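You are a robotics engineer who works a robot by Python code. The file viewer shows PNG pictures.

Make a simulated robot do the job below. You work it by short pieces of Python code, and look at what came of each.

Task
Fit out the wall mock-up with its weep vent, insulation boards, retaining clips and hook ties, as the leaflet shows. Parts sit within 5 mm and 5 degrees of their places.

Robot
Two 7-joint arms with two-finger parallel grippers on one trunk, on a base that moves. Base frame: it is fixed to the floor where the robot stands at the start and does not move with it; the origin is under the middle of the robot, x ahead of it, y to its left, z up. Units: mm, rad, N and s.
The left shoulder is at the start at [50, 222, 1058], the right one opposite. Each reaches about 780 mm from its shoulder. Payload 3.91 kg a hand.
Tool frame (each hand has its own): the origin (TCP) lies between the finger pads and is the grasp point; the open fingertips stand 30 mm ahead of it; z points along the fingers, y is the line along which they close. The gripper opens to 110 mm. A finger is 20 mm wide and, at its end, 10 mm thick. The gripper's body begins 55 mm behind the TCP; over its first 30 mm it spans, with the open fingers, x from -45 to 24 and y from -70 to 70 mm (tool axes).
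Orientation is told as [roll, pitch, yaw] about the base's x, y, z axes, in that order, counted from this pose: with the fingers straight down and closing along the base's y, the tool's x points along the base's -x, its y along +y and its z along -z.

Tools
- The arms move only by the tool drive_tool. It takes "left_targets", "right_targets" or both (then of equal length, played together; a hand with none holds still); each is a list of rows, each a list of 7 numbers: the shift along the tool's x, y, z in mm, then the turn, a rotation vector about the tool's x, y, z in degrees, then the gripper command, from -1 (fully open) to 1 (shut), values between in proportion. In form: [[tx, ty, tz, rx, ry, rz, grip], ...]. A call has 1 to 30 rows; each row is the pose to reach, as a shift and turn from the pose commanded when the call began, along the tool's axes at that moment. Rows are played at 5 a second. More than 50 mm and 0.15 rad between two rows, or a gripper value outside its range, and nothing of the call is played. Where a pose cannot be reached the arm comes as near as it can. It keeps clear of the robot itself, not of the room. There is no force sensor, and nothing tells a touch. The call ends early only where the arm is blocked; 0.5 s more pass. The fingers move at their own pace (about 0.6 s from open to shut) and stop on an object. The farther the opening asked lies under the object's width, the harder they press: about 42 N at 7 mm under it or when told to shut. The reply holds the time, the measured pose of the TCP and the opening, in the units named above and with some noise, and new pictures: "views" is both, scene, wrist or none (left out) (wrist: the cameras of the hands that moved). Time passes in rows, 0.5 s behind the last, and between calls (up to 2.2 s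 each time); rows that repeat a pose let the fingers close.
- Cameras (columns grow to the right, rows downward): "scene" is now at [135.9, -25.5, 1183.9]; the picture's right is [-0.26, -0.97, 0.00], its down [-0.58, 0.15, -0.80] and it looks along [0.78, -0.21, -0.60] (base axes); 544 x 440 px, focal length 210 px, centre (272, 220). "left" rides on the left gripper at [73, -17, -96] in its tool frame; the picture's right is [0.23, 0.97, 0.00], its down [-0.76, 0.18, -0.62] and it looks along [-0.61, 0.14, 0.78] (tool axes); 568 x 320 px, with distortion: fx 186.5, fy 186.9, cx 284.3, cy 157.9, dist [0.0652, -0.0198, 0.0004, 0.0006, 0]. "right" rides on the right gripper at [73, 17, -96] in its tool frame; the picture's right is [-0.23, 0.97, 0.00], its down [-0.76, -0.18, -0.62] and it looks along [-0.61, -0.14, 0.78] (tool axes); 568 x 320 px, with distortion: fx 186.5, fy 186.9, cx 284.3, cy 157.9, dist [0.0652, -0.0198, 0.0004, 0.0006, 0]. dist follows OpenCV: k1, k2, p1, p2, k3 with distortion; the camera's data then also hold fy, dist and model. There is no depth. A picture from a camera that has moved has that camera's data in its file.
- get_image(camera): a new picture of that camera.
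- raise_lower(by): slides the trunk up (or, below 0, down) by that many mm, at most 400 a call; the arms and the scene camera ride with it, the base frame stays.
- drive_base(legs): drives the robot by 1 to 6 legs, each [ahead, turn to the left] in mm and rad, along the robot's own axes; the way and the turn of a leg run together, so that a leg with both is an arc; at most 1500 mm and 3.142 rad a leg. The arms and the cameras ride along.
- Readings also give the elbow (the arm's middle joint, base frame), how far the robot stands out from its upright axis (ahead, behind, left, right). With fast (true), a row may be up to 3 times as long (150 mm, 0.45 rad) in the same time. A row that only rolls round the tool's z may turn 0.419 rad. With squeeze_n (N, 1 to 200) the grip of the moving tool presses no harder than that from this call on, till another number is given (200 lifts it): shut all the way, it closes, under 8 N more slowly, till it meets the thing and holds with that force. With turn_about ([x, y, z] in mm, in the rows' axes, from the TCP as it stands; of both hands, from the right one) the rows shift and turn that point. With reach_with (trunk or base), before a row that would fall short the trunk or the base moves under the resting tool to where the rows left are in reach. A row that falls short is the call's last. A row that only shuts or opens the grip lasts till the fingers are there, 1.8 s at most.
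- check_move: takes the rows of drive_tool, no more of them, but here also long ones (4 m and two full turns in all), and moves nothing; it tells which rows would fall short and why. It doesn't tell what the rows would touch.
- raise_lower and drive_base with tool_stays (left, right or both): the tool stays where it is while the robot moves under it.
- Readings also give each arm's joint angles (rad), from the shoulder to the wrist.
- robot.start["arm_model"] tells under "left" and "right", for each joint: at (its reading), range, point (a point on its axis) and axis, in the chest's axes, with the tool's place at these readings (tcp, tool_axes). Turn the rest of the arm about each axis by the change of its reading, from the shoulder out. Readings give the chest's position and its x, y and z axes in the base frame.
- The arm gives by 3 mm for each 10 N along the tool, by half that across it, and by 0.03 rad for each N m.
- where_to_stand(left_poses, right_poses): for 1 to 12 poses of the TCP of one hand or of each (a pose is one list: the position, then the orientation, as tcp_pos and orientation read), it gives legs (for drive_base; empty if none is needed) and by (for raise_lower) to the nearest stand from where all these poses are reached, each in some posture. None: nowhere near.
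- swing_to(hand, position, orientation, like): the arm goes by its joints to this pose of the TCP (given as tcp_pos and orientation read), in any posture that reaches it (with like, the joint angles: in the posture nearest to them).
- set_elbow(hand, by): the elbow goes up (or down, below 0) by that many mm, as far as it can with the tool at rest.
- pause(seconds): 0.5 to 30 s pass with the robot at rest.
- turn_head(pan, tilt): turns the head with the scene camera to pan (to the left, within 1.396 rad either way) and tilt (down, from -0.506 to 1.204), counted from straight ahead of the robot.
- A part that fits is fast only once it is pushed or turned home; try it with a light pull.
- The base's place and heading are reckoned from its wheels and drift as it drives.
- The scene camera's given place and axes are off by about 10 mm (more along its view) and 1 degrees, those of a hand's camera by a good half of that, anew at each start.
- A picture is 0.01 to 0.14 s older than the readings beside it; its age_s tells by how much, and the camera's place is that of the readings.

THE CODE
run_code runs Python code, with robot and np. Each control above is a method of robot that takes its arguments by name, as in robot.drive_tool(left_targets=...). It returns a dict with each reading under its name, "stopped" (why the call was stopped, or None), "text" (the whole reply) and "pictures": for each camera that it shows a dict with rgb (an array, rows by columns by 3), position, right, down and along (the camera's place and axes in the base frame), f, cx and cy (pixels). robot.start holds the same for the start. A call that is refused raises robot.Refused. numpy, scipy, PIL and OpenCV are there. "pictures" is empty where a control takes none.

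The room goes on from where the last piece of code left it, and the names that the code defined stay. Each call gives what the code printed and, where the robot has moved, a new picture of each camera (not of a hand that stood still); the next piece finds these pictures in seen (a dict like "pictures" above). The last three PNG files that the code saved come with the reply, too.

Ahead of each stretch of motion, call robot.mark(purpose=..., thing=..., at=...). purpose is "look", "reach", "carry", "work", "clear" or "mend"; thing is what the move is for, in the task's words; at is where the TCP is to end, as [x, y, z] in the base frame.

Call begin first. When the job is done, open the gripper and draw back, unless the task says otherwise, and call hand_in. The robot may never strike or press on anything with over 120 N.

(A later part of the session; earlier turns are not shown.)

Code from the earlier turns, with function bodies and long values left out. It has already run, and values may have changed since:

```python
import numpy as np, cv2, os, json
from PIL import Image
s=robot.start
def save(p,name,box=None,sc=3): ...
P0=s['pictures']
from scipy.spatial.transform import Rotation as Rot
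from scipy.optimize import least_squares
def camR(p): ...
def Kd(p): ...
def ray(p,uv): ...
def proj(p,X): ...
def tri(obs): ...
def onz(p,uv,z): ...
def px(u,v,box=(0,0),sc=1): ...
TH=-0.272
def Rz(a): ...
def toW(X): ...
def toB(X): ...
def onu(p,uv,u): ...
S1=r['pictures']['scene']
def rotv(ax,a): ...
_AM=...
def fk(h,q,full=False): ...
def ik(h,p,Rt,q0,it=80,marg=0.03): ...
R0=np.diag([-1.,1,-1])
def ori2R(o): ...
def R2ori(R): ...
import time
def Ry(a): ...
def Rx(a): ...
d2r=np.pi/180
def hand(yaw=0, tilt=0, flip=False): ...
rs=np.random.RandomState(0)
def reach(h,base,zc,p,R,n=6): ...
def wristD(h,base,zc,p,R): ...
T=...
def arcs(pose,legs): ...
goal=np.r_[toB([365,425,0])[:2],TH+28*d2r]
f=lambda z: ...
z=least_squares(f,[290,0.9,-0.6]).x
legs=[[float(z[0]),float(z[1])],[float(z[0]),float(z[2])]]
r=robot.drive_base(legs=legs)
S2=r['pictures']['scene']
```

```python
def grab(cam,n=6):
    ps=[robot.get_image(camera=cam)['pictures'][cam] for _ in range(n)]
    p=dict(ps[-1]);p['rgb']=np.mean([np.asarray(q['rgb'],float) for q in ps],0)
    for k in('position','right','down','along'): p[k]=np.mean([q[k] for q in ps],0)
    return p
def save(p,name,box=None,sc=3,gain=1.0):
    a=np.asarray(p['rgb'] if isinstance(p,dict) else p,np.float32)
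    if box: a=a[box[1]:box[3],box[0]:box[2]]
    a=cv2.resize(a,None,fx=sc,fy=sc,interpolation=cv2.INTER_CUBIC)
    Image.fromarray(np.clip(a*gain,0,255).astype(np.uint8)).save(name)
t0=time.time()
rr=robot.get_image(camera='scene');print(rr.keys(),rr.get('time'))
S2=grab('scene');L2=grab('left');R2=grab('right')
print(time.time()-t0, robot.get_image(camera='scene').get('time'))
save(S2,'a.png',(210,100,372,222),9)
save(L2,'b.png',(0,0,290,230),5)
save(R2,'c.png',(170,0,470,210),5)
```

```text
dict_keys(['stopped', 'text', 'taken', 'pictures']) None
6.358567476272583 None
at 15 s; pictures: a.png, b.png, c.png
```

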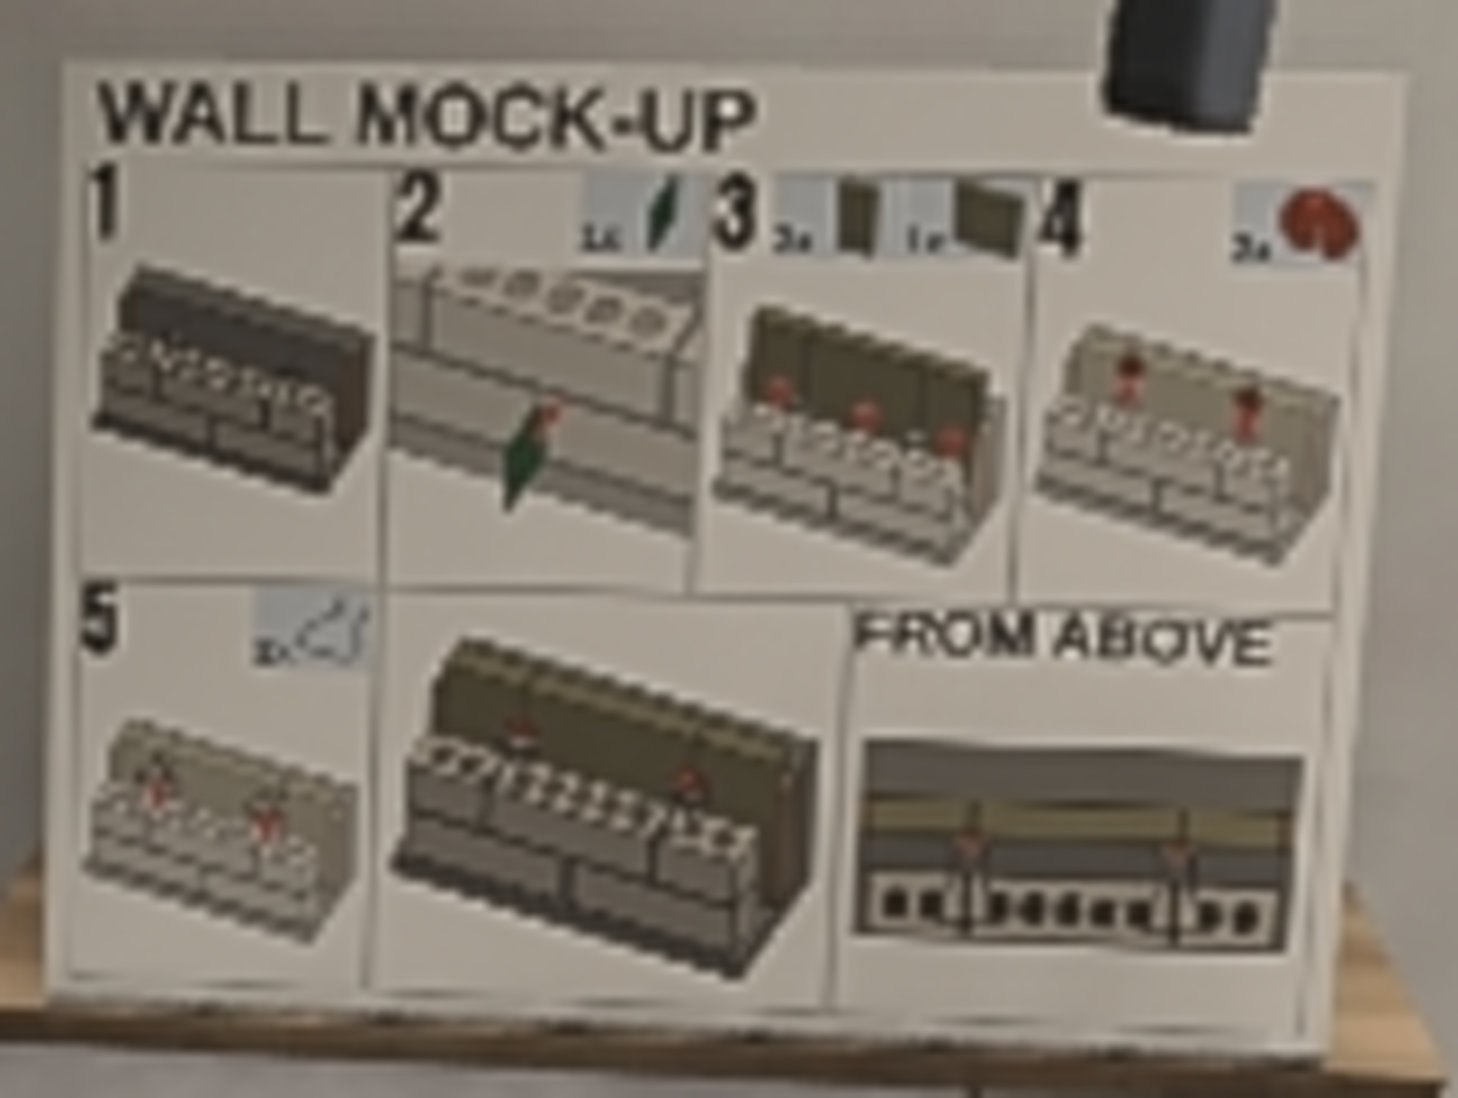

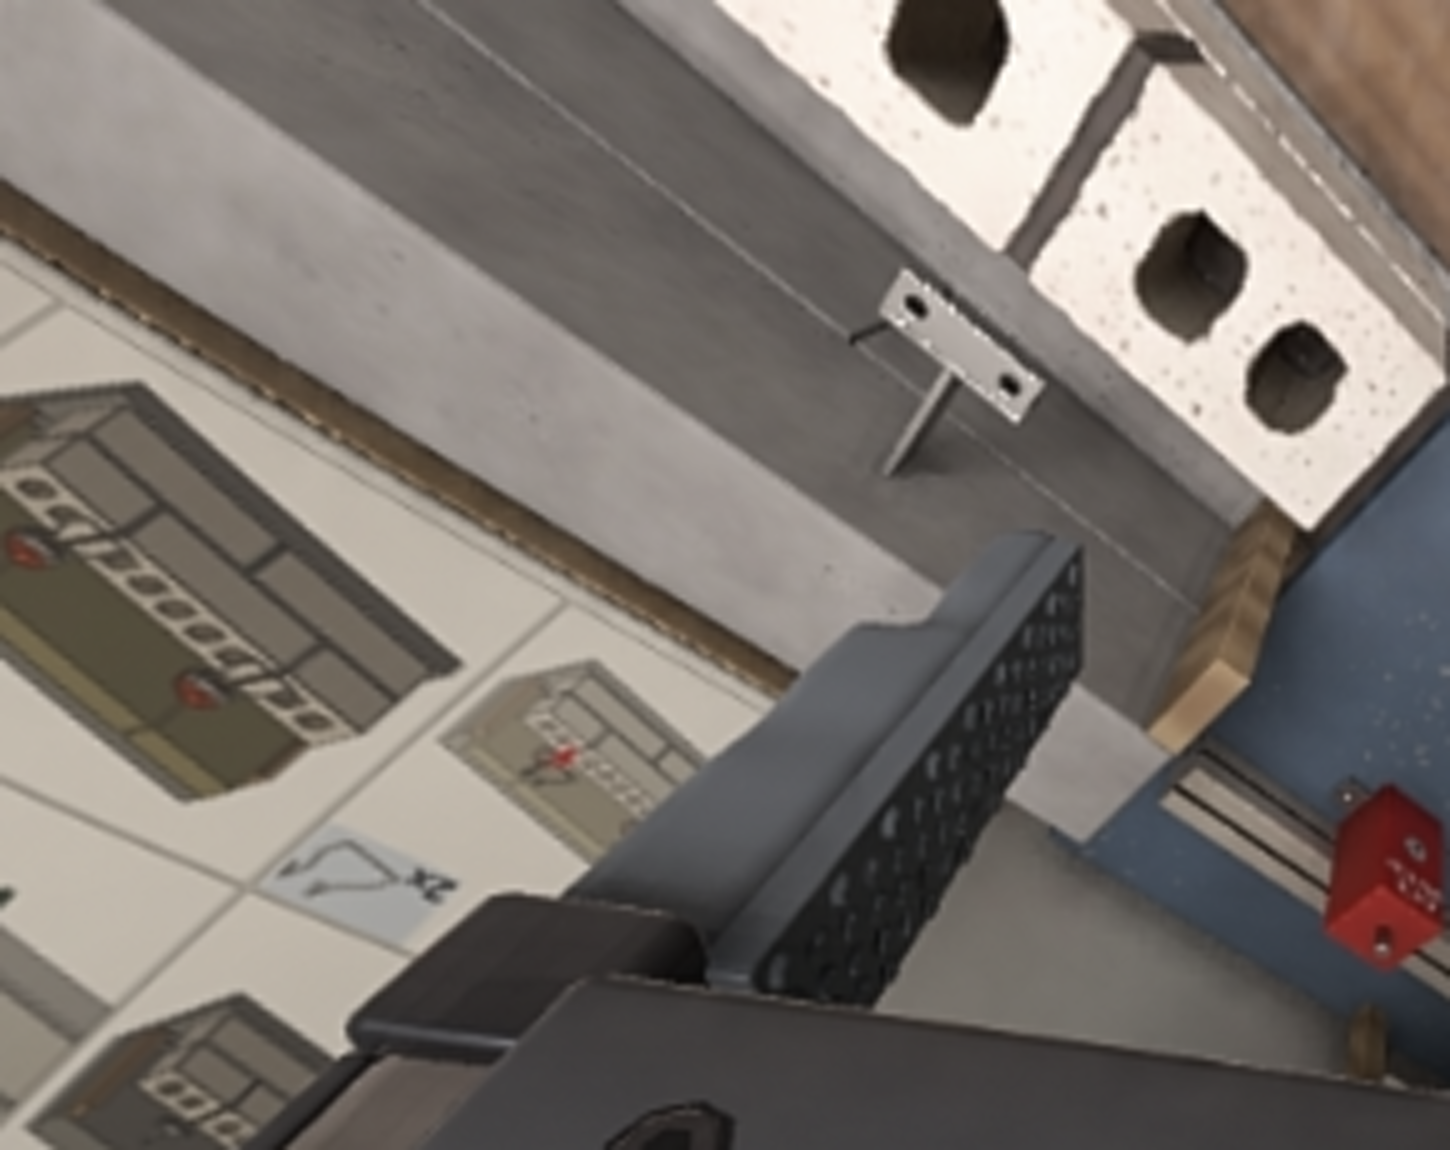

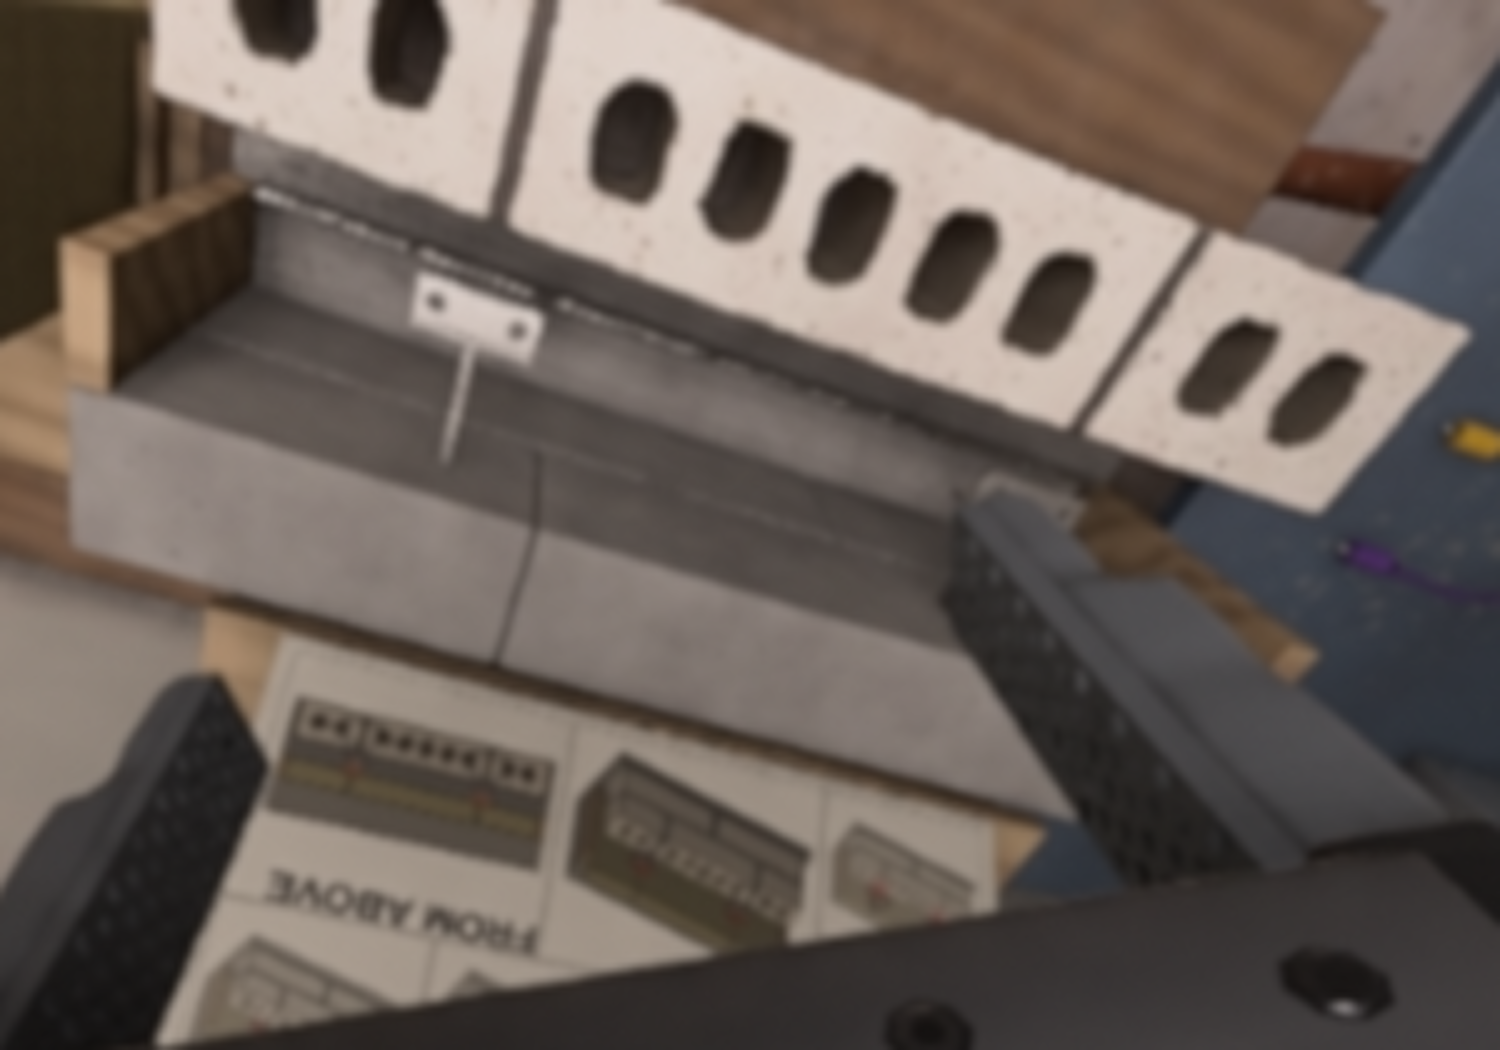

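```python
save(S2,'a.png',(130,205,290,385),8)
save(S2,'b.png',(280,205,440,385),8)
save(S2,'c.png',(390,195,544,440),6)
```

```text
at 15 s; pictures: a.png, b.png, c.png
```

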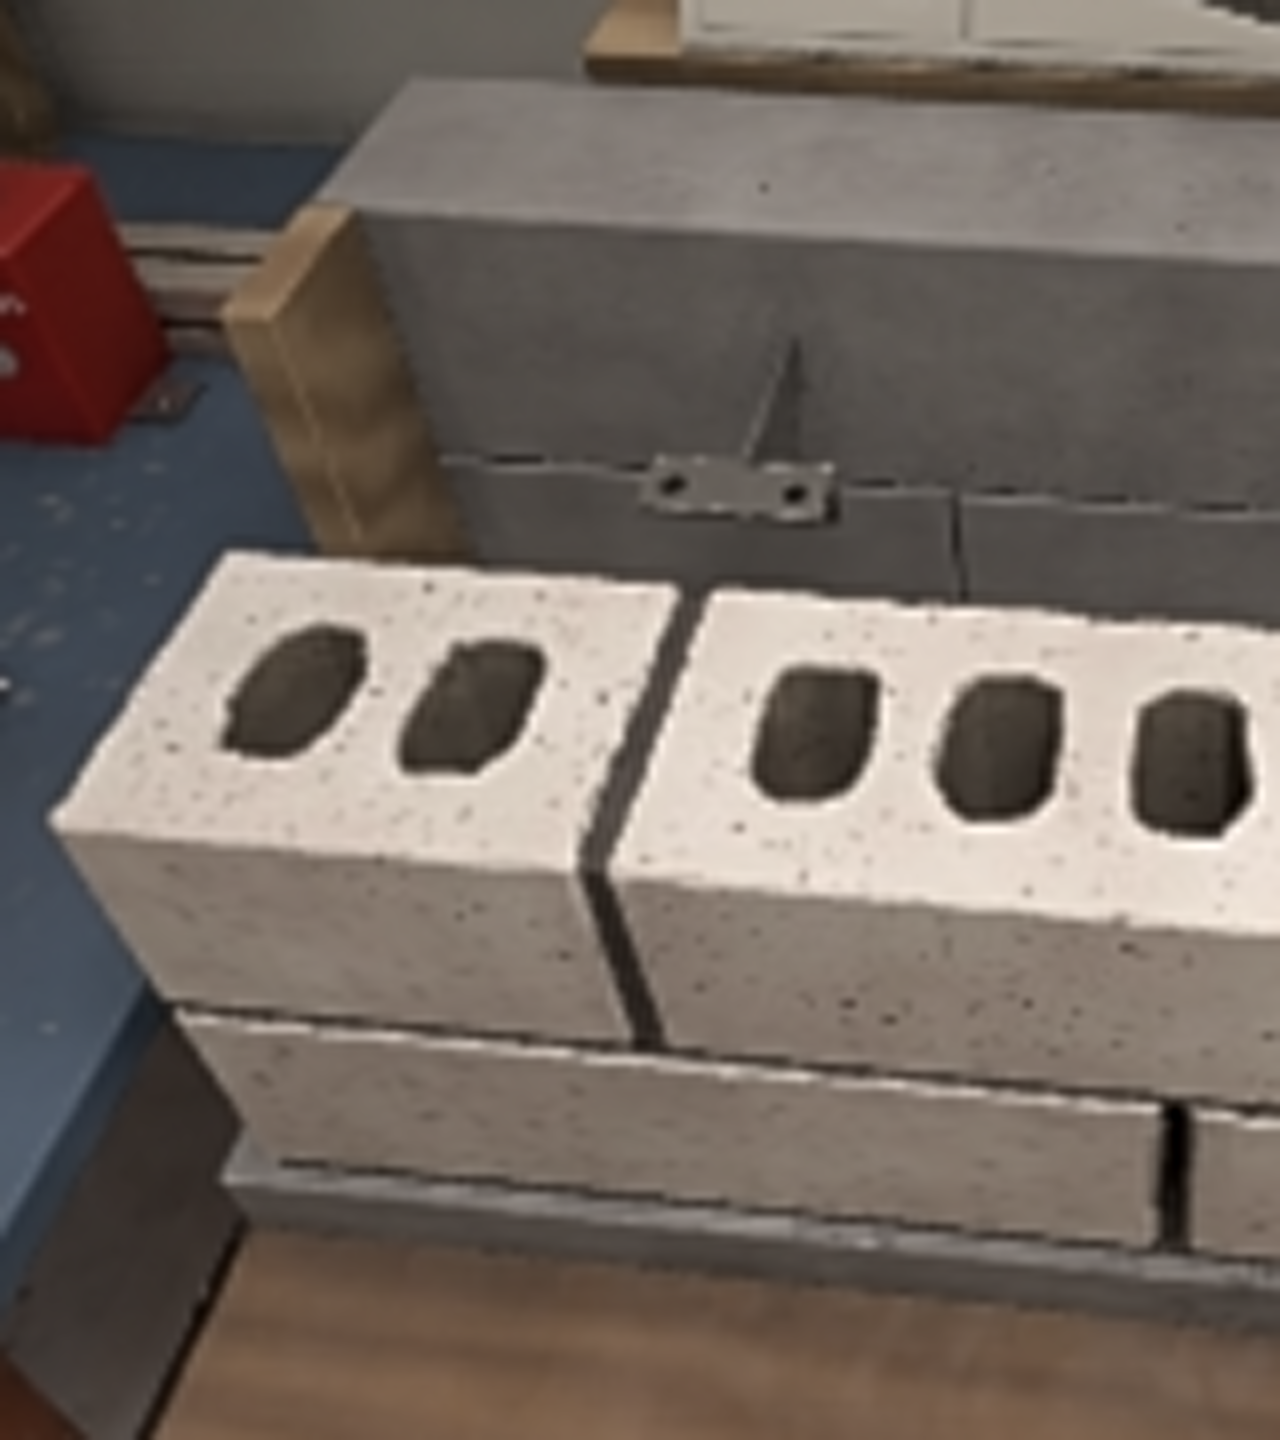

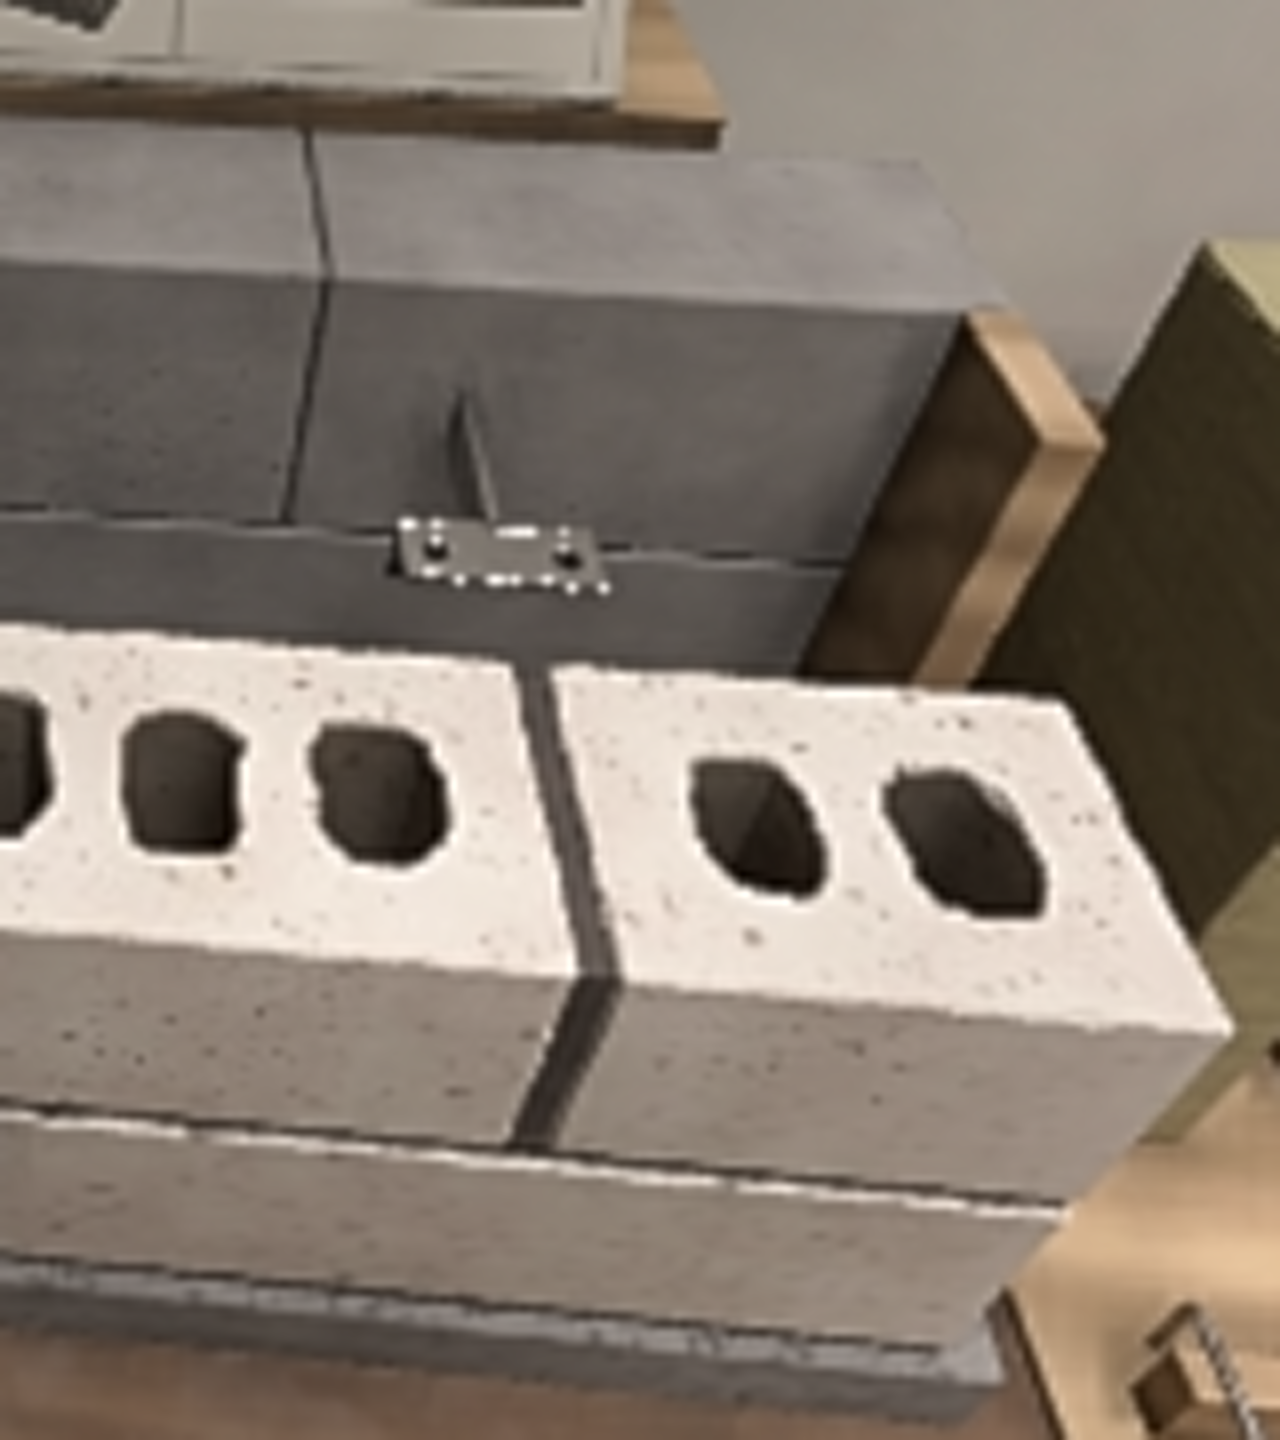

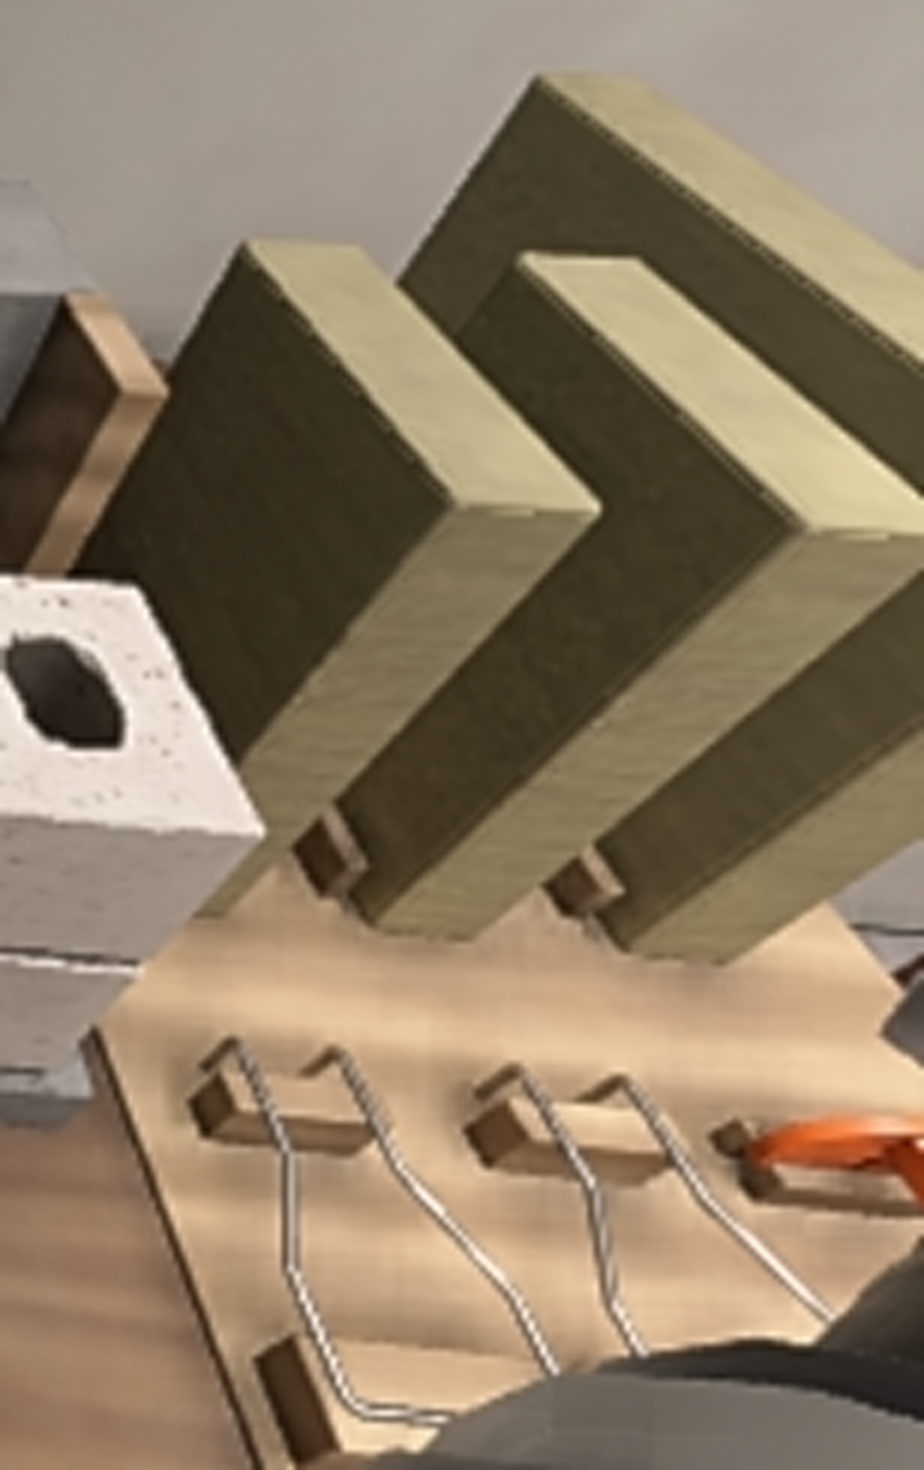

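```python
sa=lambda u,v:px(u,v,(130,205),8)
sb=lambda u,v:px(u,v,(280,205),8)
sc_=lambda u,v:px(u,v,(390,195),6)
lb=lambda u,v:px(u,v,(0,0),5)
rc=lambda u,v:px(u,v,(170,0),5)
IM={'S0':P0['scene'],'L0':P0['left'],'R0':P0['right'],'S1':S1,'S2':S2,'L2':L2,'R2':R2}
OB={}
def add(im,d):
    for k,uv in d.items(): OB.setdefault(k,{})[im]=np.array(uv,float)
add('S2',{'brLF':sa(50,822),'brLB':sa(227,550),'brRF':sb(1234,1033),'brRB':sb(1062,702),
 'jLB1':sa(680,585),'jLB2':sa(708,587),'jLF1':sa(576,868),'jLF2':sa(608,870),
 'jRB1':sb(516,662),'jRB2':sb(549,665),'jRF1':sb(578,977),'jRF2':sb(622,980),
 'hL1':sa(672,485),'hL2':sa(795,494),'hR1':sb(436,549),'hR2':sb(568,557),
 'bladeL':sa(796,338),'bladeR':sb(464,393),
 'leafLB':sa(410,78),'leafRB':sb(918,163),'leafjB':sb(305,128),'leafjF':sb(329,279),'leafjD':sb(288,524),
 'stopLFi':sa(270,320),'stopLFo':sa(223,316),'stopLBi':sa(356,210),'stopRFi':sb(1042,443),'stopRFo':sb(1105,443),'stopRBi':sb(966,314),
 'vjTL':sa(1162,1103),'vjTR':sa(1191,1106),'vjBL':sa(1158,1249),'vjBR':sa(1187,1251),'leafj2':sa(953,497)})
add('L2',{'brLB':lb(1310,530),'jLB1':lb(1029,272),'jLB2':lb(1003,252),'jLF1':lb(1156,63),'jLF2':lb(1135,36),'brLF':lb(1447,384),
 'hL1':lb(1011,385),'hL2':lb(915,305),'bladeL':lb(886,475),'leafLB':lb(1085,842),'stopLFi':lb(1218,659),'stopLFo':lb(1249,681),'stopLBi':lb(1146,731),'leafj2':lb(851,342)})
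add('R2',{'brLF':rc(1470,330),'brLB':rc(1319,514),'brRB':rc(153,90),'jLB1':rc(1086,434),'jLB2':rc(1070,428),'jLF1':rc(1213,228),'jLF2':rc(1197,221),
 'jRB1':rc(508,224),'jRB2':rc(488,217),'hR1':rc(518,329),'hR2':rc(435,301),'bladeR':rc(445,464),'leafRB':rc(71,545),'leafjB':rc(497,664),'leafjF':rc(537,528),'leafjD':rc(539,452),
 'stopRFi':rc(110,254),'stopRFo':rc(61,240),'stopRBi':rc(111,392)})
for k,o in OB.items():
    if len(o)>1:
        X,e=tri([(IM[i],uv) for i,uv in o.items()]);print(k,toW(X),e,list(o))
```

```text
brLF [693.3  779.41 940.13] [3.1, 2.0, 2.2] ['S2', 'L2', 'R2']
brLB [786.34 781.77 943.53] [2.0, 1.4, 1.1] ['S2', 'L2', 'R2']
brRB [804.1  166.01 948.03] [0.4, 0.5] ['S2', 'R2']
jLB1 [788.15 632.39 946.28] [1.5, 1.5, 0.2] ['S2', 'L2', 'R2']
jLB2 [788.2  622.37 947.46] [1.1, 1.1, 0.2] ['S2', 'L2', 'R2']
jLF1 [696.25 628.4  943.64] [2.1, 1.9, 1.2] ['S2', 'L2', 'R2']
jLF2 [695.98 619.17 944.53] [2.2, 2.0, 1.0] ['S2', 'L2', 'R2']
jRB1 [797.   320.31 951.01] [0.1, 0.1] ['S2', 'R2']
jRB2 [797.57 310.87 950.45] [0.1, 0.1] ['S2', 'R2']
hL1 [833.8  650.31 940.34] [0.5, 0.6] ['S2', 'L2']
hL2 [832.85 607.62 943.02] [0.4, 0.5] ['S2', 'L2']
hR1 [836.71 337.91 950.76] [0.3, 0.3] ['S2', 'R2']
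hR2 [839.12 297.15 949.86] [0.5, 0.5] ['S2', 'R2']
bladeL [913.2  631.38 936.18] [0.2, 0.2] ['S2', 'L2']
bladeR [913.19 319.66 945.89] [0.1, 0.1] ['S2', 'R2']
leafLB [999.91 811.5  981.26] [0.4, 0.5] ['S2', 'L2']
leafRB [1001.25  153.73  994.68] [0.6, 0.7] ['S2', 'R2']
leafjB [991.5  376.04 998.43] [0.1, 0.1] ['S2', 'R2']
leafjF [910.17 372.49 995.05] [0.1, 0.1] ['S2', 'R2']
leafjD [915.16 371.18 869.31] [0.2, 0.2] ['S2', 'R2']
stopLFi [853.23 788.83 981.95] [0.1, 0.2] ['S2', 'L2']
stopLFo [854.06 807.44 980.13] [0.5, 0.5] ['S2', 'L2']
stopLBi [913.41 789.84 981.74] [0.0, 0.0] ['S2', 'L2']
stopRFi [858.8  167.6  996.26] [0.4, 0.5] ['S2', 'R2']
stopRFo [860.7  149.   996.52] [0.6, 0.7] ['S2', 'R2']
stopRBi [915.67 169.34 996.43] [0.1, 0.2] ['S2', 'R2']
leafj2 [913.93 577.74 856.59] [0.2, 0.3] ['S2', 'L2']
at 15 s; pictures: none, as the robot has not moved
```

```python
def tool(r,h): return np.array(r[h+'_tcp_pos'],float),ori2R(r[h+'_orientation'])
last=r
for h,p in(('left',L2),('right',R2)):
    t,R=tool(r,h);print(h,R.T@(p['position']-t),(camR(p)@R).round(4).tolist())
    t,R=tool(s,h);p=P0[h];print(h,R.T@(p['position']-t),(camR(p)@R).round(4).tolist())
    ch=np.array(r['chest position']);CA=np.array(r['chest axes']).T
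    pp,RR=fk(h,r[h+'_joint angles']);print('fk',ch+CA@pp,r[h+'_tcp_pos'])
print(robot.get_image(camera='left')['text'])
for i in range(3):
    q=robot.get_image(camera='left')['pictures']['left'];print(q['position'],q['along'].round(4).tolist())
def over(p,X,name,box,sc,lines=None,gain=1.0,col=(255,0,0)):
    a=np.asarray(p['rgb'],np.float32)[box[1]:box[3],box[0]:box[2]]
    a=np.clip(cv2.resize(a,None,fx=sc,fy=sc,interpolation=cv2.INTER_CUBIC)*gain,0,255).astype(np.uint8).copy()
    f=lambda uv:tuple(int(round(c)) for c in((np.clip(uv,-3000,3000)-box[:2]+.5)*sc-.5))
    if X is not None:
        for uv in proj(p,X): cv2.circle(a,f(uv),2,col,-1)
    for ln in lines or []:
        ln=np.array(ln,float)
        pts_=np.concatenate([np.linspace(ln[i],ln[i+1],10) for i in range(len(ln)-1)])
        c=(pts_-p['position'])@camR(p).T
        ok=(c[:,2]>5)&(np.hypot(c[:,0],c[:,1])<1.9*c[:,2])
        uv=proj(p,pts_)
        for i in range(len(uv)-1):
            if ok[i] and ok[i+1]: cv2.line(a,f(uv[i]),f(uv[i+1]),col,1,cv2.LINE_AA)
    if name: Image.fromarray(a).save(name)
    return a
def padlines(t,R,w):
    return [[t+R@np.array(x) for x in([-10,sg*w/2,-30],[-10,sg*w/2,30],[10,sg*w/2,30],[10,sg*w/2,-30])] for sg in(1,-1)]
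over(L2,None,'a.png',(130,90,470,250),4,padlines(*tool(r,'left'),110),1.5)
over(R2,None,'b.png',(120,80,460,240),4,padlines(*tool(r,'right'),110),1.8)
over(S2,None,'c.png',(300,0,480,130),7,padlines(*tool(r,'right'),110),1.8)
```

```text
left [ 73.77 -14.91 -94.71] [[0.2252, 0.9743, -0.0005], [-0.763, 0.176, -0.622], [-0.6059, 0.1405, 0.783]]
left [ 72.71 -14.53 -93.8 ] [[0.2259, 0.9742, 0.0002], [-0.761, 0.1766, -0.6242], [-0.6081, 0.1409, 0.7812]]
fk [ 845.19  534.93 1286.86] [846.8, 535.3, 1286.1]
right [ 71.77  17.36 -95.83] [[-0.2269, 0.9739, -0.0011], [-0.7614, -0.1781, -0.6234], [-0.6073, -0.1406, 0.7819]]
right [ 72.52  16.32 -95.76] [[-0.2273, 0.9738, 0.0006], [-0.763, -0.1777, -0.6215], [-0.6051, -0.1418, 0.7834]]
fk [ 856.75  122.96 1357.07] [857.1, 123.5, 1356.6]
taken
[ 780.8  499.1 1380.8] [0.5368, 0.3146, -0.7829]
[ 780.8  499.1 1380.8] [0.5368, 0.3146, -0.7829]
[ 780.8  499.1 1380.8] [0.5368, 0.3146, -0.7829]
at 15 s; pictures: a.png, b.png, c.png
```

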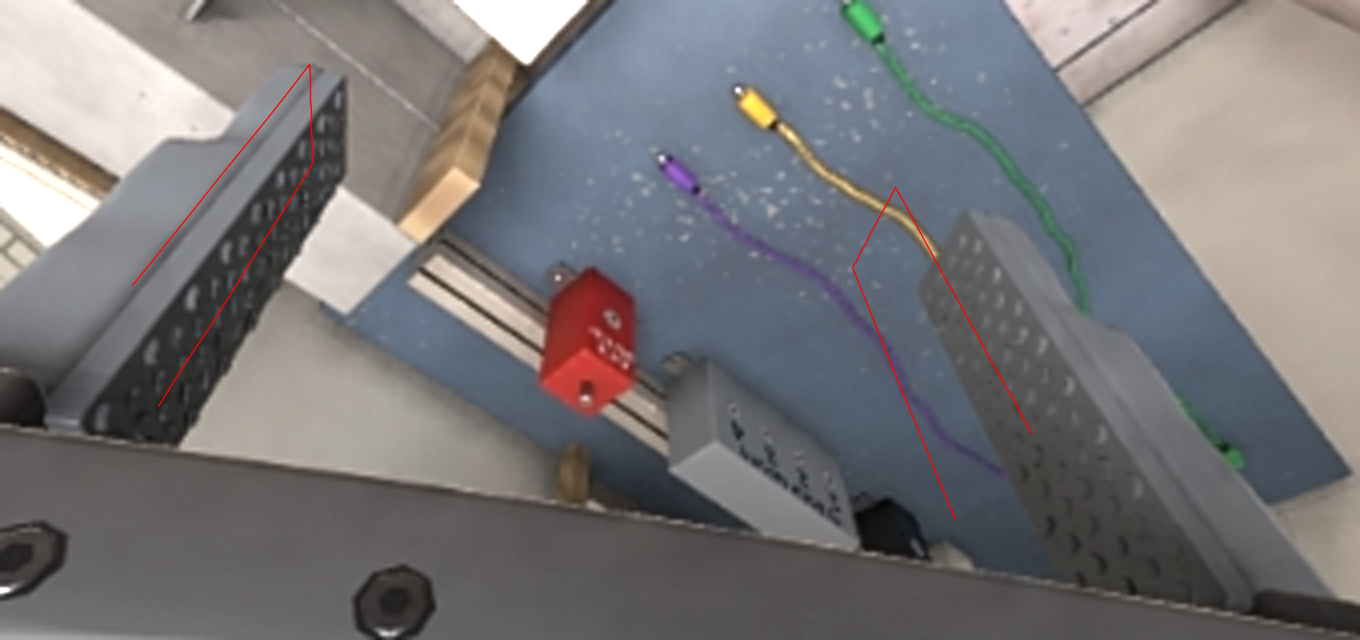

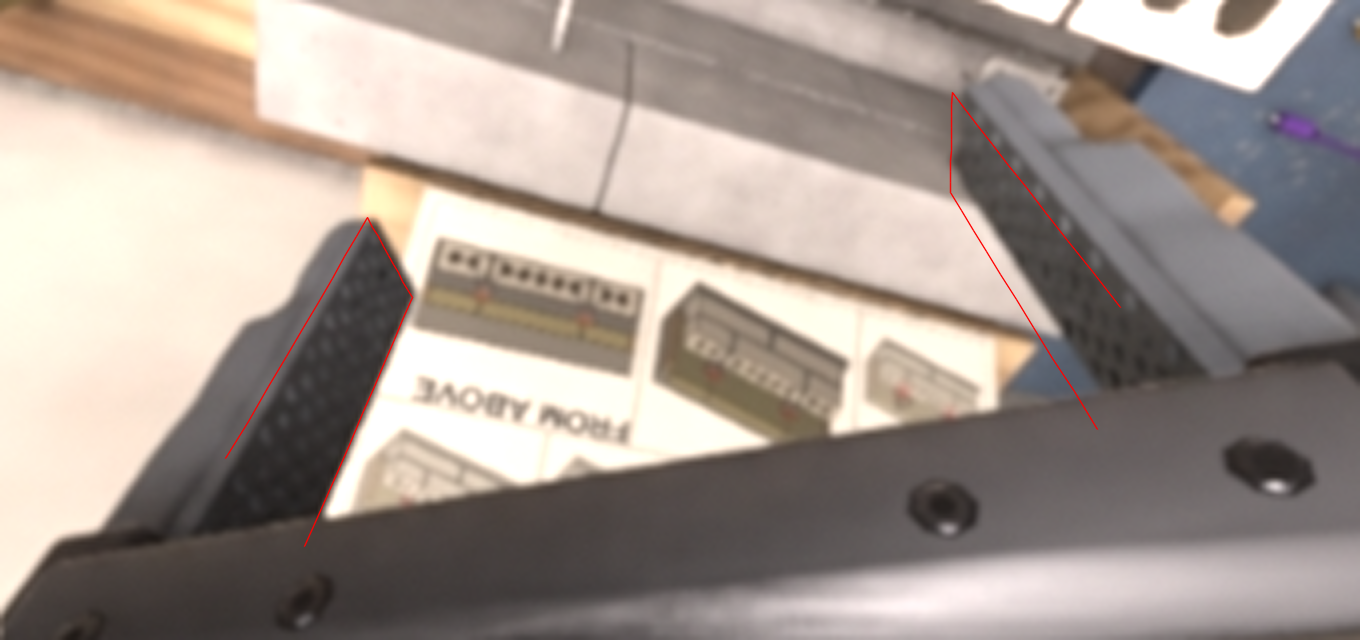

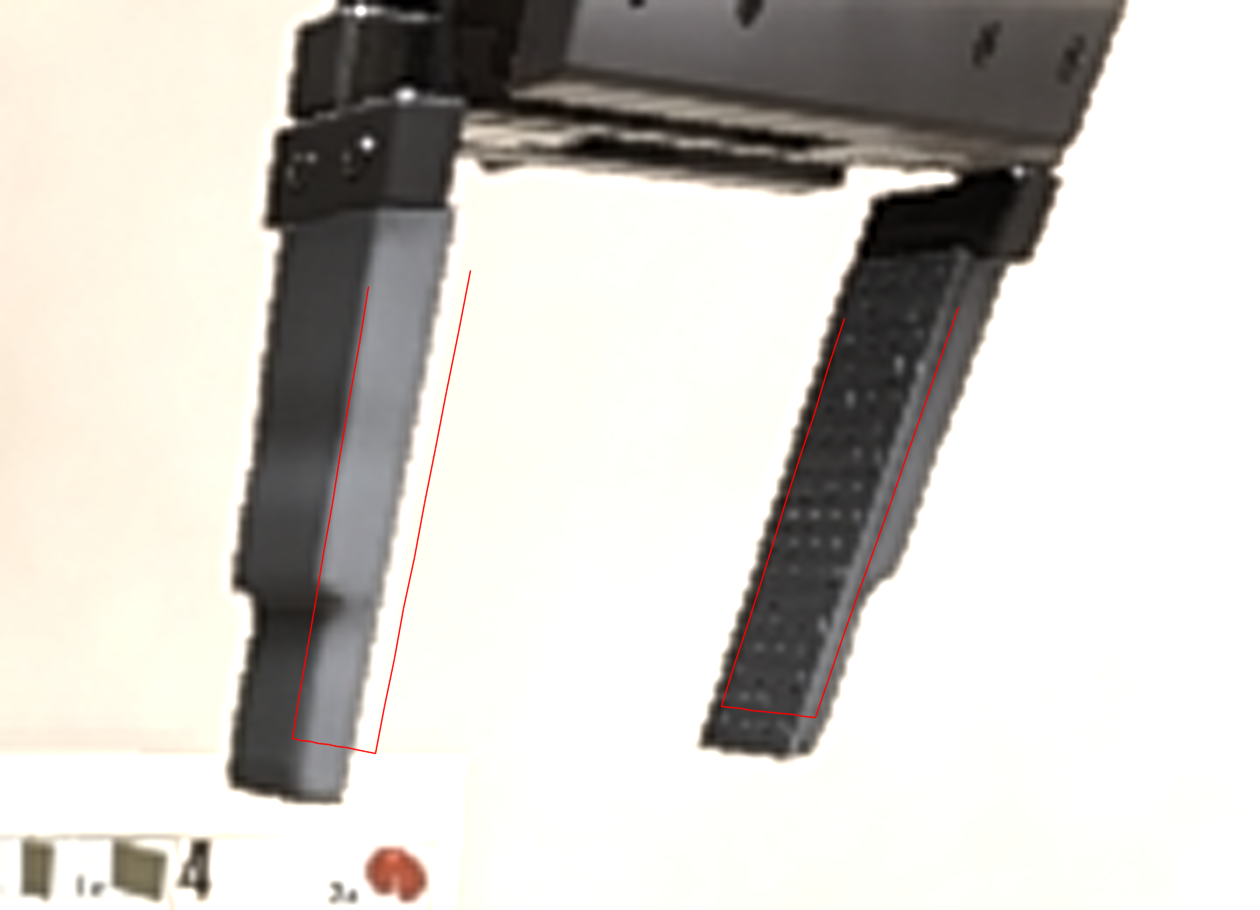

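```python
# --- bundle adjustment in the wall-aligned frame W ---
la=lambda u,v:px(u,v,(130,90),4)
rb=lambda u,v:px(u,v,(120,80),4)
scc=lambda u,v:px(u,v,(300,0),7)
CAM={k:{'S':'scene','L':'left','R':'right'}[k[0]] for k in IM}
GRP={k:(0 if k in('S0','L0','R0','S1') else 1) for k in IM}
s0=lambda u,v:px(u,v,(0,0),3); s0c=lambda u,v:px(u,v,(230,100),7); l0=lambda u,v:px(u,v,(0,0),2.5); r0=lambda u,v:px(u,v,(230,80),4); s1=lambda u,v:px(u,v,(0,0),2)
add('S0',{'brLF':s0(41,497),'brRF':s0(685,498),'brRB':s0(689,465),'vjTL':s0(397,590),'vjTR':s0(407,590),'vjBL':s0(424,660),'vjBR':s0(433,660),
  'trayFR':s0c(935,1078),'trayFL':s0c(92,1078),'tabFR':s0c(948,1115),'ventTF':s0c(880,862),'ventTB':s0c(822,750),'clip1':s0c(708,922),'clip2':s0c(670,818),
  'b1FL':s0c(160,240),'b1FR':s0c(270,240),'b1BL':s0c(178,161),'b1BR':s0c(270,161),'b2FL':s0c(413,240),'b2FR':s0c(524,240),'b2BL':s0c(394,162),'b2BR':s0c(486,162),
  'b3FL':s0c(671,240),'b3FR':s0c(782,240),'b3BL':s0c(570,107),'b3BR':s0c(651,107),'stopRFi':s0c(8,245),'stopRFo':s0c(46,245),'leafRB':s0c(74,175),
  'b2dL':s0c(388,803),'b2dR':s0c(476,803),'b3dL':s0c(592,803),'b3dR':s0c(680,803),'b1dL':s0c(184,803),'b1dR':s0c(272,803)})
add('L0',{'trayFR':l0(83,27),'trayFL':l0(543,247),'tabFR':l0(84,4),'ventTF':l0(20,113),'ventTB':l0(45,224),'clip1':l0(168,138),'clip2':l0(180,230),'b2FR':l0(14,556),'b2FL':l0(103,581),'vjTL':l0(780,521),'vjTR':l0(774,519),'vjBL':l0(775,465),'vjBR':l0(769,463)})
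add('R0',{'trayFR':r0(120,130),'tabFR':r0(118,103),'ventTF':r0(157,235),'ventTB':r0(157,324),'clip1':r0(254,202),'clip2':r0(248,288)})
add('S2',{'b1FL':sc_(455,503),'b1FR':sc_(602,512),'b1BL':sc_(245,241),'b1BR':sc_(356,247),'b2FL':sc_(806,528),'b2BL':sc_(520,253),'b2BR':sc_(637,259),'b3BL':sc_(538,73),'b3BR':sc_(628,76),
  'b2dL':sc_(380,933),'b2dR':sc_(472,940),'b3dL':sc_(630,957),'b3dR':sc_(722,963),'b1dR':sc_(222,918)})
# structure: point -> names of shared coordinates (None: its own)
ST={'brLF':('uF','vL','zT'),'brLB':('uB','vL','zT'),'brRF':('uF','vR','zT'),'brRB':('uB','vR','zT'),
'jLB1':('uB','vjL1','zT'),'jLB2':('uB','vjL2','zT'),'jLF1':('uF','vjL1','zT'),'jLF2':('uF','vjL2','zT'),
'jRB1':('uB','vjR1','zT'),'jRB2':('uB','vjR2','zT'),'jRF1':('uF','vjR1','zT'),'jRF2':('uF','vjR2','zT'),
'hL1':('uH',None,'zH'),'hL2':('uH',None,'zH'),'hR1':('uH',None,'zH'),'hR2':('uH',None,'zH'),
'bladeL':('uL',None,'zBl'),'bladeR':('uL',None,'zBl'),'leafLB':('uLB','vSLo','zL'),'leafRB':('uLB','vSRo','zL'),'leafjB':('uLB','vlj','zL'),'leafjF':('uL','vlj','zL'),'leafjD':('uL','vlj','zLj'),'leafj2':('uL',None,'zLj'),
'stopLFi':('uS','vSLi','zS'),'stopLFo':('uS','vSLo','zS'),'stopLBi':('uL','vSLi','zS'),'stopRFi':('uS','vSRi','zS'),'stopRFo':('uS','vSRo','zS'),'stopRBi':('uL','vSRi','zS'),
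'vjTL':('uF','vV1','zVT'),'vjTR':('uF','vV2','zVT'),'vjBL':('uF','vV1','zVB'),'vjBR':('uF','vV2','zVB'),
'trayFR':('uTr',None,'zTr'),'trayFL':('uTr',None,'zTr'),'ventTF':(None,'vVent','zVent'),'ventTB':(None,'vVent','zVent')}
for b in'123':
    ST.update({f'b{b}FL':(f'ub{b}F',f'vb{b}L','zb'),f'b{b}FR':(f'ub{b}F',f'vb{b}R','zb'),f'b{b}BL':(f'ub{b}B',f'vb{b}L','zb'),f'b{b}BR':(f'ub{b}B',f'vb{b}R','zb'),f'b{b}dL':(f'ub{b}F',f'vb{b}L','zTr'),f'b{b}dR':(f'ub{b}F',f'vb{b}R','zTr')})
# fingertip observations: (image, image of the hand's own camera at that time, hand, point in tool, pixel)
FO=[('L2','L2','left',(10,-55,30),la(346,76)),('L2','L2','left',(-10,-55,30),la(347,172)),('L2','L2','left',(10,55,30),la(968,213)),('L2','L2','left',(-10,55,30),la(919,290)),
('R2','R2','right',(10,-55,30),rb(371,218)),('R2','R2','right',(-10,-55,30),rb(411,293)),('R2','R2','right',(10,55,30),rb(958,88)),('R2','R2','right',(-10,55,30),rb(951,178)),
('S2','R2','right',(-10,-55,30),scc(700,745)),('S2','R2','right',(10,-55,30),scc(788,756)),('S2','R2','right',(10,55,30),scc(343,801))]
NOM={'left':(np.array([73.2,-14.7,-94.3]),camR(dict(right=[0.2256,0.9742,0],down=[-0.762,0.1763,-0.6231],along=[-0.607,0.1407,0.7821]))),
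     'right':(np.array([72.2,16.9,-95.8]),camR(dict(right=[-0.2271,0.9739,0],down=[-0.7622,-0.1779,-0.6225],along=[-0.6062,-0.1412,0.7827])))}
def tool_from_cam(p,h):
    t,Rc=NOM[h];R=camR(p).T@Rc
    return np.array(p['position'])-R@t,R
PAR={}
def corr(p,cam,grp,par):
    # corrected camera in W
    g=lambda n:par.get(n,0.0)
    R=camR(p);pos=np.array(p['position'],float)
    dt=np.array([g(f'{cam}_t{i}') for i in range(3)]);dr=np.array([g(f'{cam}_r{i}') for i in range(3)])/1000
    pos=pos+R.T@dt;R=Rot.from_rotvec(dr).as_matrix()@R
    pos,M=grpT(pos,grp,par)
    R=R@M.T
    q=dict(p);q['position']=pos;q['right'],q['down'],q['along']=R
    return q
def grpT(pos,grp,par):
    g=lambda n:par.get(n,0.0)
    M=Rz(-(TH+g('th')/1000));t=np.zeros(3)
    if grp!=1:
        M=M@Rz(g(f'g{grp}_a')/1000);t=np.array([g(f'g{grp}_x'),g(f'g{grp}_y'),0])
    return M@pos+t,M
def pname(k): return [n or f'{k}_{i}' for i,n in enumerate(ST.get(k,(None,)*3))]
def PT(k,par=None): return np.array([(par or PAR)[n] for n in pname(k)])
SIG={}
IMN={}  # images with their own small pose freedom: name->(mm, mrad)
def fproj(pos,R,K,d,X):
    c=(X-pos)@R.T;x=c[:,0]/c[:,2]; y=c[:,1]/c[:,2]; r2=x*x+y*y
    k=1+d[0]*r2+d[1]*r2*r2
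    return np.stack([K[0,0]*(x*k+2*d[2]*x*y+d[3]*(r2+2*x*x))+K[0,2],K[1,1]*(y*k+d[2]*(r2+2*y*y)+2*d[3]*x*y)+K[1,2]],1)
def C(i,par=None):
    par=par or PAR
    q=corr(IM[i],CAM[i],GRP[i],par)
    if i in IMN:
        q['position']=q['position']+[par.get(f'{i}_t{j}',0) for j in range(3)]
        R=camR(q)@Rot.from_rotvec(np.array([par.get(f'{i}_r{j}',0) for j in range(3)])/1000).as_matrix().T
        q['right'],q['down'],q['along']=R
    return q
EXTRA=[]
def BA(verbose=True,thr=1.0):
    pri={}
    for c,(a,b) in{'scene':(10,17),'left':(6,10),'right':(6,10)}.items():
        for i in range(3): pri[f'{c}_t{i}']=a;pri[f'{c}_r{i}']=b
    for g in set(GRP.values())-{1}: pri.update({f'g{g}_a':20,f'g{g}_x':20,f'g{g}_y':20})
    for i,(a,b) in IMN.items():
        for j in range(3): pri[f'{i}_t{j}']=a;pri[f'{i}_r{j}']=b
    pri['th']=100
    par={n:PAR.get(n,0.0) for n in pri}
    use=[k for k,o in OB.items() if len(o)>1]
    for k in use:
        if all(n in PAR for n in pname(k)): X=PT(k)
        else: X=tri([(C(i,dict(PAR,_=0)),uv) for i,uv in OB[k].items()])[0]
        for n,x in zip(pname(k),X): par.setdefault(n,PAR.get(n,x))
    use+=[k for k,o in OB.items() if len(o)==1 and sum(n in par for n in pname(k))==3]
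    names=list(par);x0=np.array([par[n] for n in names])
    byim={i:[k for k in use if i in OB[k]] for i in IM}
    byim={i:ks for i,ks in byim.items() if ks}
    pn={k:pname(k) for k in use}
    lab=[]
    def res(x,label=False):
        p=dict(zip(names,x));out=[];cs={}
        for i in set(byim)|{f[0] for f in FO}: cs[i]=C(i,p)
        for i,ks in byim.items():
            X=np.array([[p[n] for n in pn[k]] for k in ks]);c=cs[i]
            e=fproj(c['position'],np.array([c['right'],c['down'],c['along']]),*Kd(c),X)-np.array([OB[k][i] for k in ks])
            out.append((e/np.array([SIG.get((k,i),SIG.get(k,0.4)) for k in ks])[:,None]).ravel())
            if label: lab.extend((i,k,ee) for k,ee in zip(ks,e))
        for i,j,h,pt,uv in FO:
            t,R=tool_from_cam(IM[j],h);X,_=grpT(t+R@np.array(pt,float),GRP[j],p);c=cs[i]
            if j in IMN and i==j:
                c=corr(IM[i],CAM[i],GRP[i],p)
            e=fproj(c['position'],np.array([c['right'],c['down'],c['along']]),*Kd(c),X[None])[0]-uv;out.append(e/1.0)
            if label: lab.append((i,str(pt),e))
        out.append(np.array([p[n]/sg for n,sg in pri.items()]))
        for f in EXTRA: out.append(np.atleast_1d(f(p)))
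        return np.concatenate(out)
    sol=least_squares(res,x0,loss='soft_l1',f_scale=1.5,x_scale='jac',max_nfev=30)
    PAR.update(dict(zip(names,sol.x)));res(sol.x,True)
    cov=np.linalg.pinv(sol.jac.T@sol.jac);global SD;SD=dict(zip(names,np.sqrt(np.diag(cov))))
    if verbose:
        print('rms',np.sqrt(np.mean([e@e/2 for _,_,e in lab])).round(2))
        print([(i,k,e.round(1).tolist()) for i,k,e in lab if np.linalg.norm(e)>thr])
        print(' '.join(f'{n}={PAR[n]:.1f}({SD[n]:.1f})' for n in names if n.split('_')[0] not in IMN))
t0=time.time();BA();print(time.time()-t0)
```

```text
rms 0.55
[('S0', 'brRF', [-3.7, -0.4]), ('S0', 'vjBL', [1.3, -0.0]), ('S0', 'clip1', [0.1, 1.4]), ('S0', 'b3FL', [0.9, -0.3]), ('R0', 'trayFR', [1.8, 0.2]), ('R0', 'tabFR', [0.1, 1.5]), ('S2', 'leafj2', [-0.1, -1.0]), ('S2', 'b2dL', [-2.3, -0.2]), ('S2', 'b3dL', [-1.1, -0.3]), ('L2', 'brLF', [0.4, -1.1]), ('L2', 'jLB1', [-0.6, 0.9]), ('R2', 'leafjD', [0.6, -1.2]), ('L2', '(10, -55, 30)', [0.3, -1.1]), ('L2', '(-10, -55, 30)', [-0.1, 1.0]), ('L2', '(10, 55, 30)', [-0.5, -1.6]), ('L2', '(-10, 55, 30)', [-1.3, 0.1]), ('R2', '(10, -55, 30)', [0.3, -1.3]), ('R2', '(-10, -55, 30)', [1.4, -0.1]), ('R2', '(10, 55, 30)', [-1.0, -0.7]), ('R2', '(-10, 55, 30)', [0.3, 1.9]), ('S2', '(-10, -55, 30)', [-1.0, -1.3]), ('S2', '(10, -55, 30)', [-0.5, -1.1]), ('S2', '(10, 55, 30)', [0.3, -1.8])]
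scene_t0=2.9(1.4) scene_r0=0.4(1.5) scene_t1=-5.3(1.0) scene_r1=-1.4(2.8) scene_t2=-1.9(0.8) scene_r2=-1.1(2.0) left_t0=-7.5(0.6) left_r0=-20.8(2.5) left_t1=-1.5(0.7) left_r1=11.4(3.0) left_t2=8.0(0.8) left_r2=10.4(2.5) right_t0=0.6(0.7) right_r0=-2.1(3.1) right_t1=1.9(0.7) right_r1=4.3(2.5) right_t2=-0.4(0.8) right_r2=-2.2(3.2) g0_a=15.3(2.1) g0_x=2.4(2.1) g0_y=2.3(2.5) th=29.6(3.1) uF=715.4(2.0) vL=743.2(2.6) zT=957.7(1.5) uB=805.9(2.0) vR=143.0(3.1) vjL1=600.0(2.6) vjL2=590.8(2.6) vjR1=295.5(2.8) vjR2=285.6(2.8) uH=845.0(2.2) hL1_1=615.7(2.6) zH=959.2(1.9) hL2_1=574.9(2.6) hR1_1=311.4(2.8) hR2_1=271.3(2.9) uL=918.2(2.2) bladeL_1=595.2(2.7) zBl=957.1(2.0) bladeR_1=291.3(2.9) uLB=999.7(2.5) vSLo=760.9(2.6) zL=1004.4(1.7) vSRo=124.6(3.1) vlj=343.2(2.7) zLj=883.2(2.4) uS=861.7(2.1) vSLi=744.0(2.6) zS=1004.4(1.5) vSRi=142.2(3.1) vV1=447.2(2.7) zVT=856.0(2.0) vV2=438.4(2.7) zVB=765.7(2.4) leafj2_1=543.1(2.8) uTr=594.7(2.1) trayFR_1=-269.5(4.3) zTr=725.6(2.4) trayFL_1=96.2(3.3) tabFR_0=582.4(2.6) tabFR_1=-276.7(4.0) tabFR_2=713.0(2.7) ventTF_0=635.1(2.5) vVent=-241.7(3.8) zVent=811.4(2.1) ventTB_0=723.0(2.8) clip1_0=621.7(2.5) clip1_1=-168.8(3.7) clip1_2=784.5(2.4) clip2_0=702.0(2.8) clip2_1=-169.6(3.7) clip2_2=784.6(2.5) ub1F=800.8(2.1) vb1L=65.7(3.2) zb=1022.3(1.4) vb1R=19.5(3.3) ub1B=939.7(2.4) ub2F=800.5(2.1) vb2L=-44.3(3.4) vb2R=-91.6(3.6) ub2B=940.4(2.5) ub3B=1096.2(2.9) vb3L=-156.7(3.8) vb3R=-201.1(3.9) ub3F=800.5(2.2)
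3.578411817550659
at 15 s; pictures: none, as the robot has not moved
```

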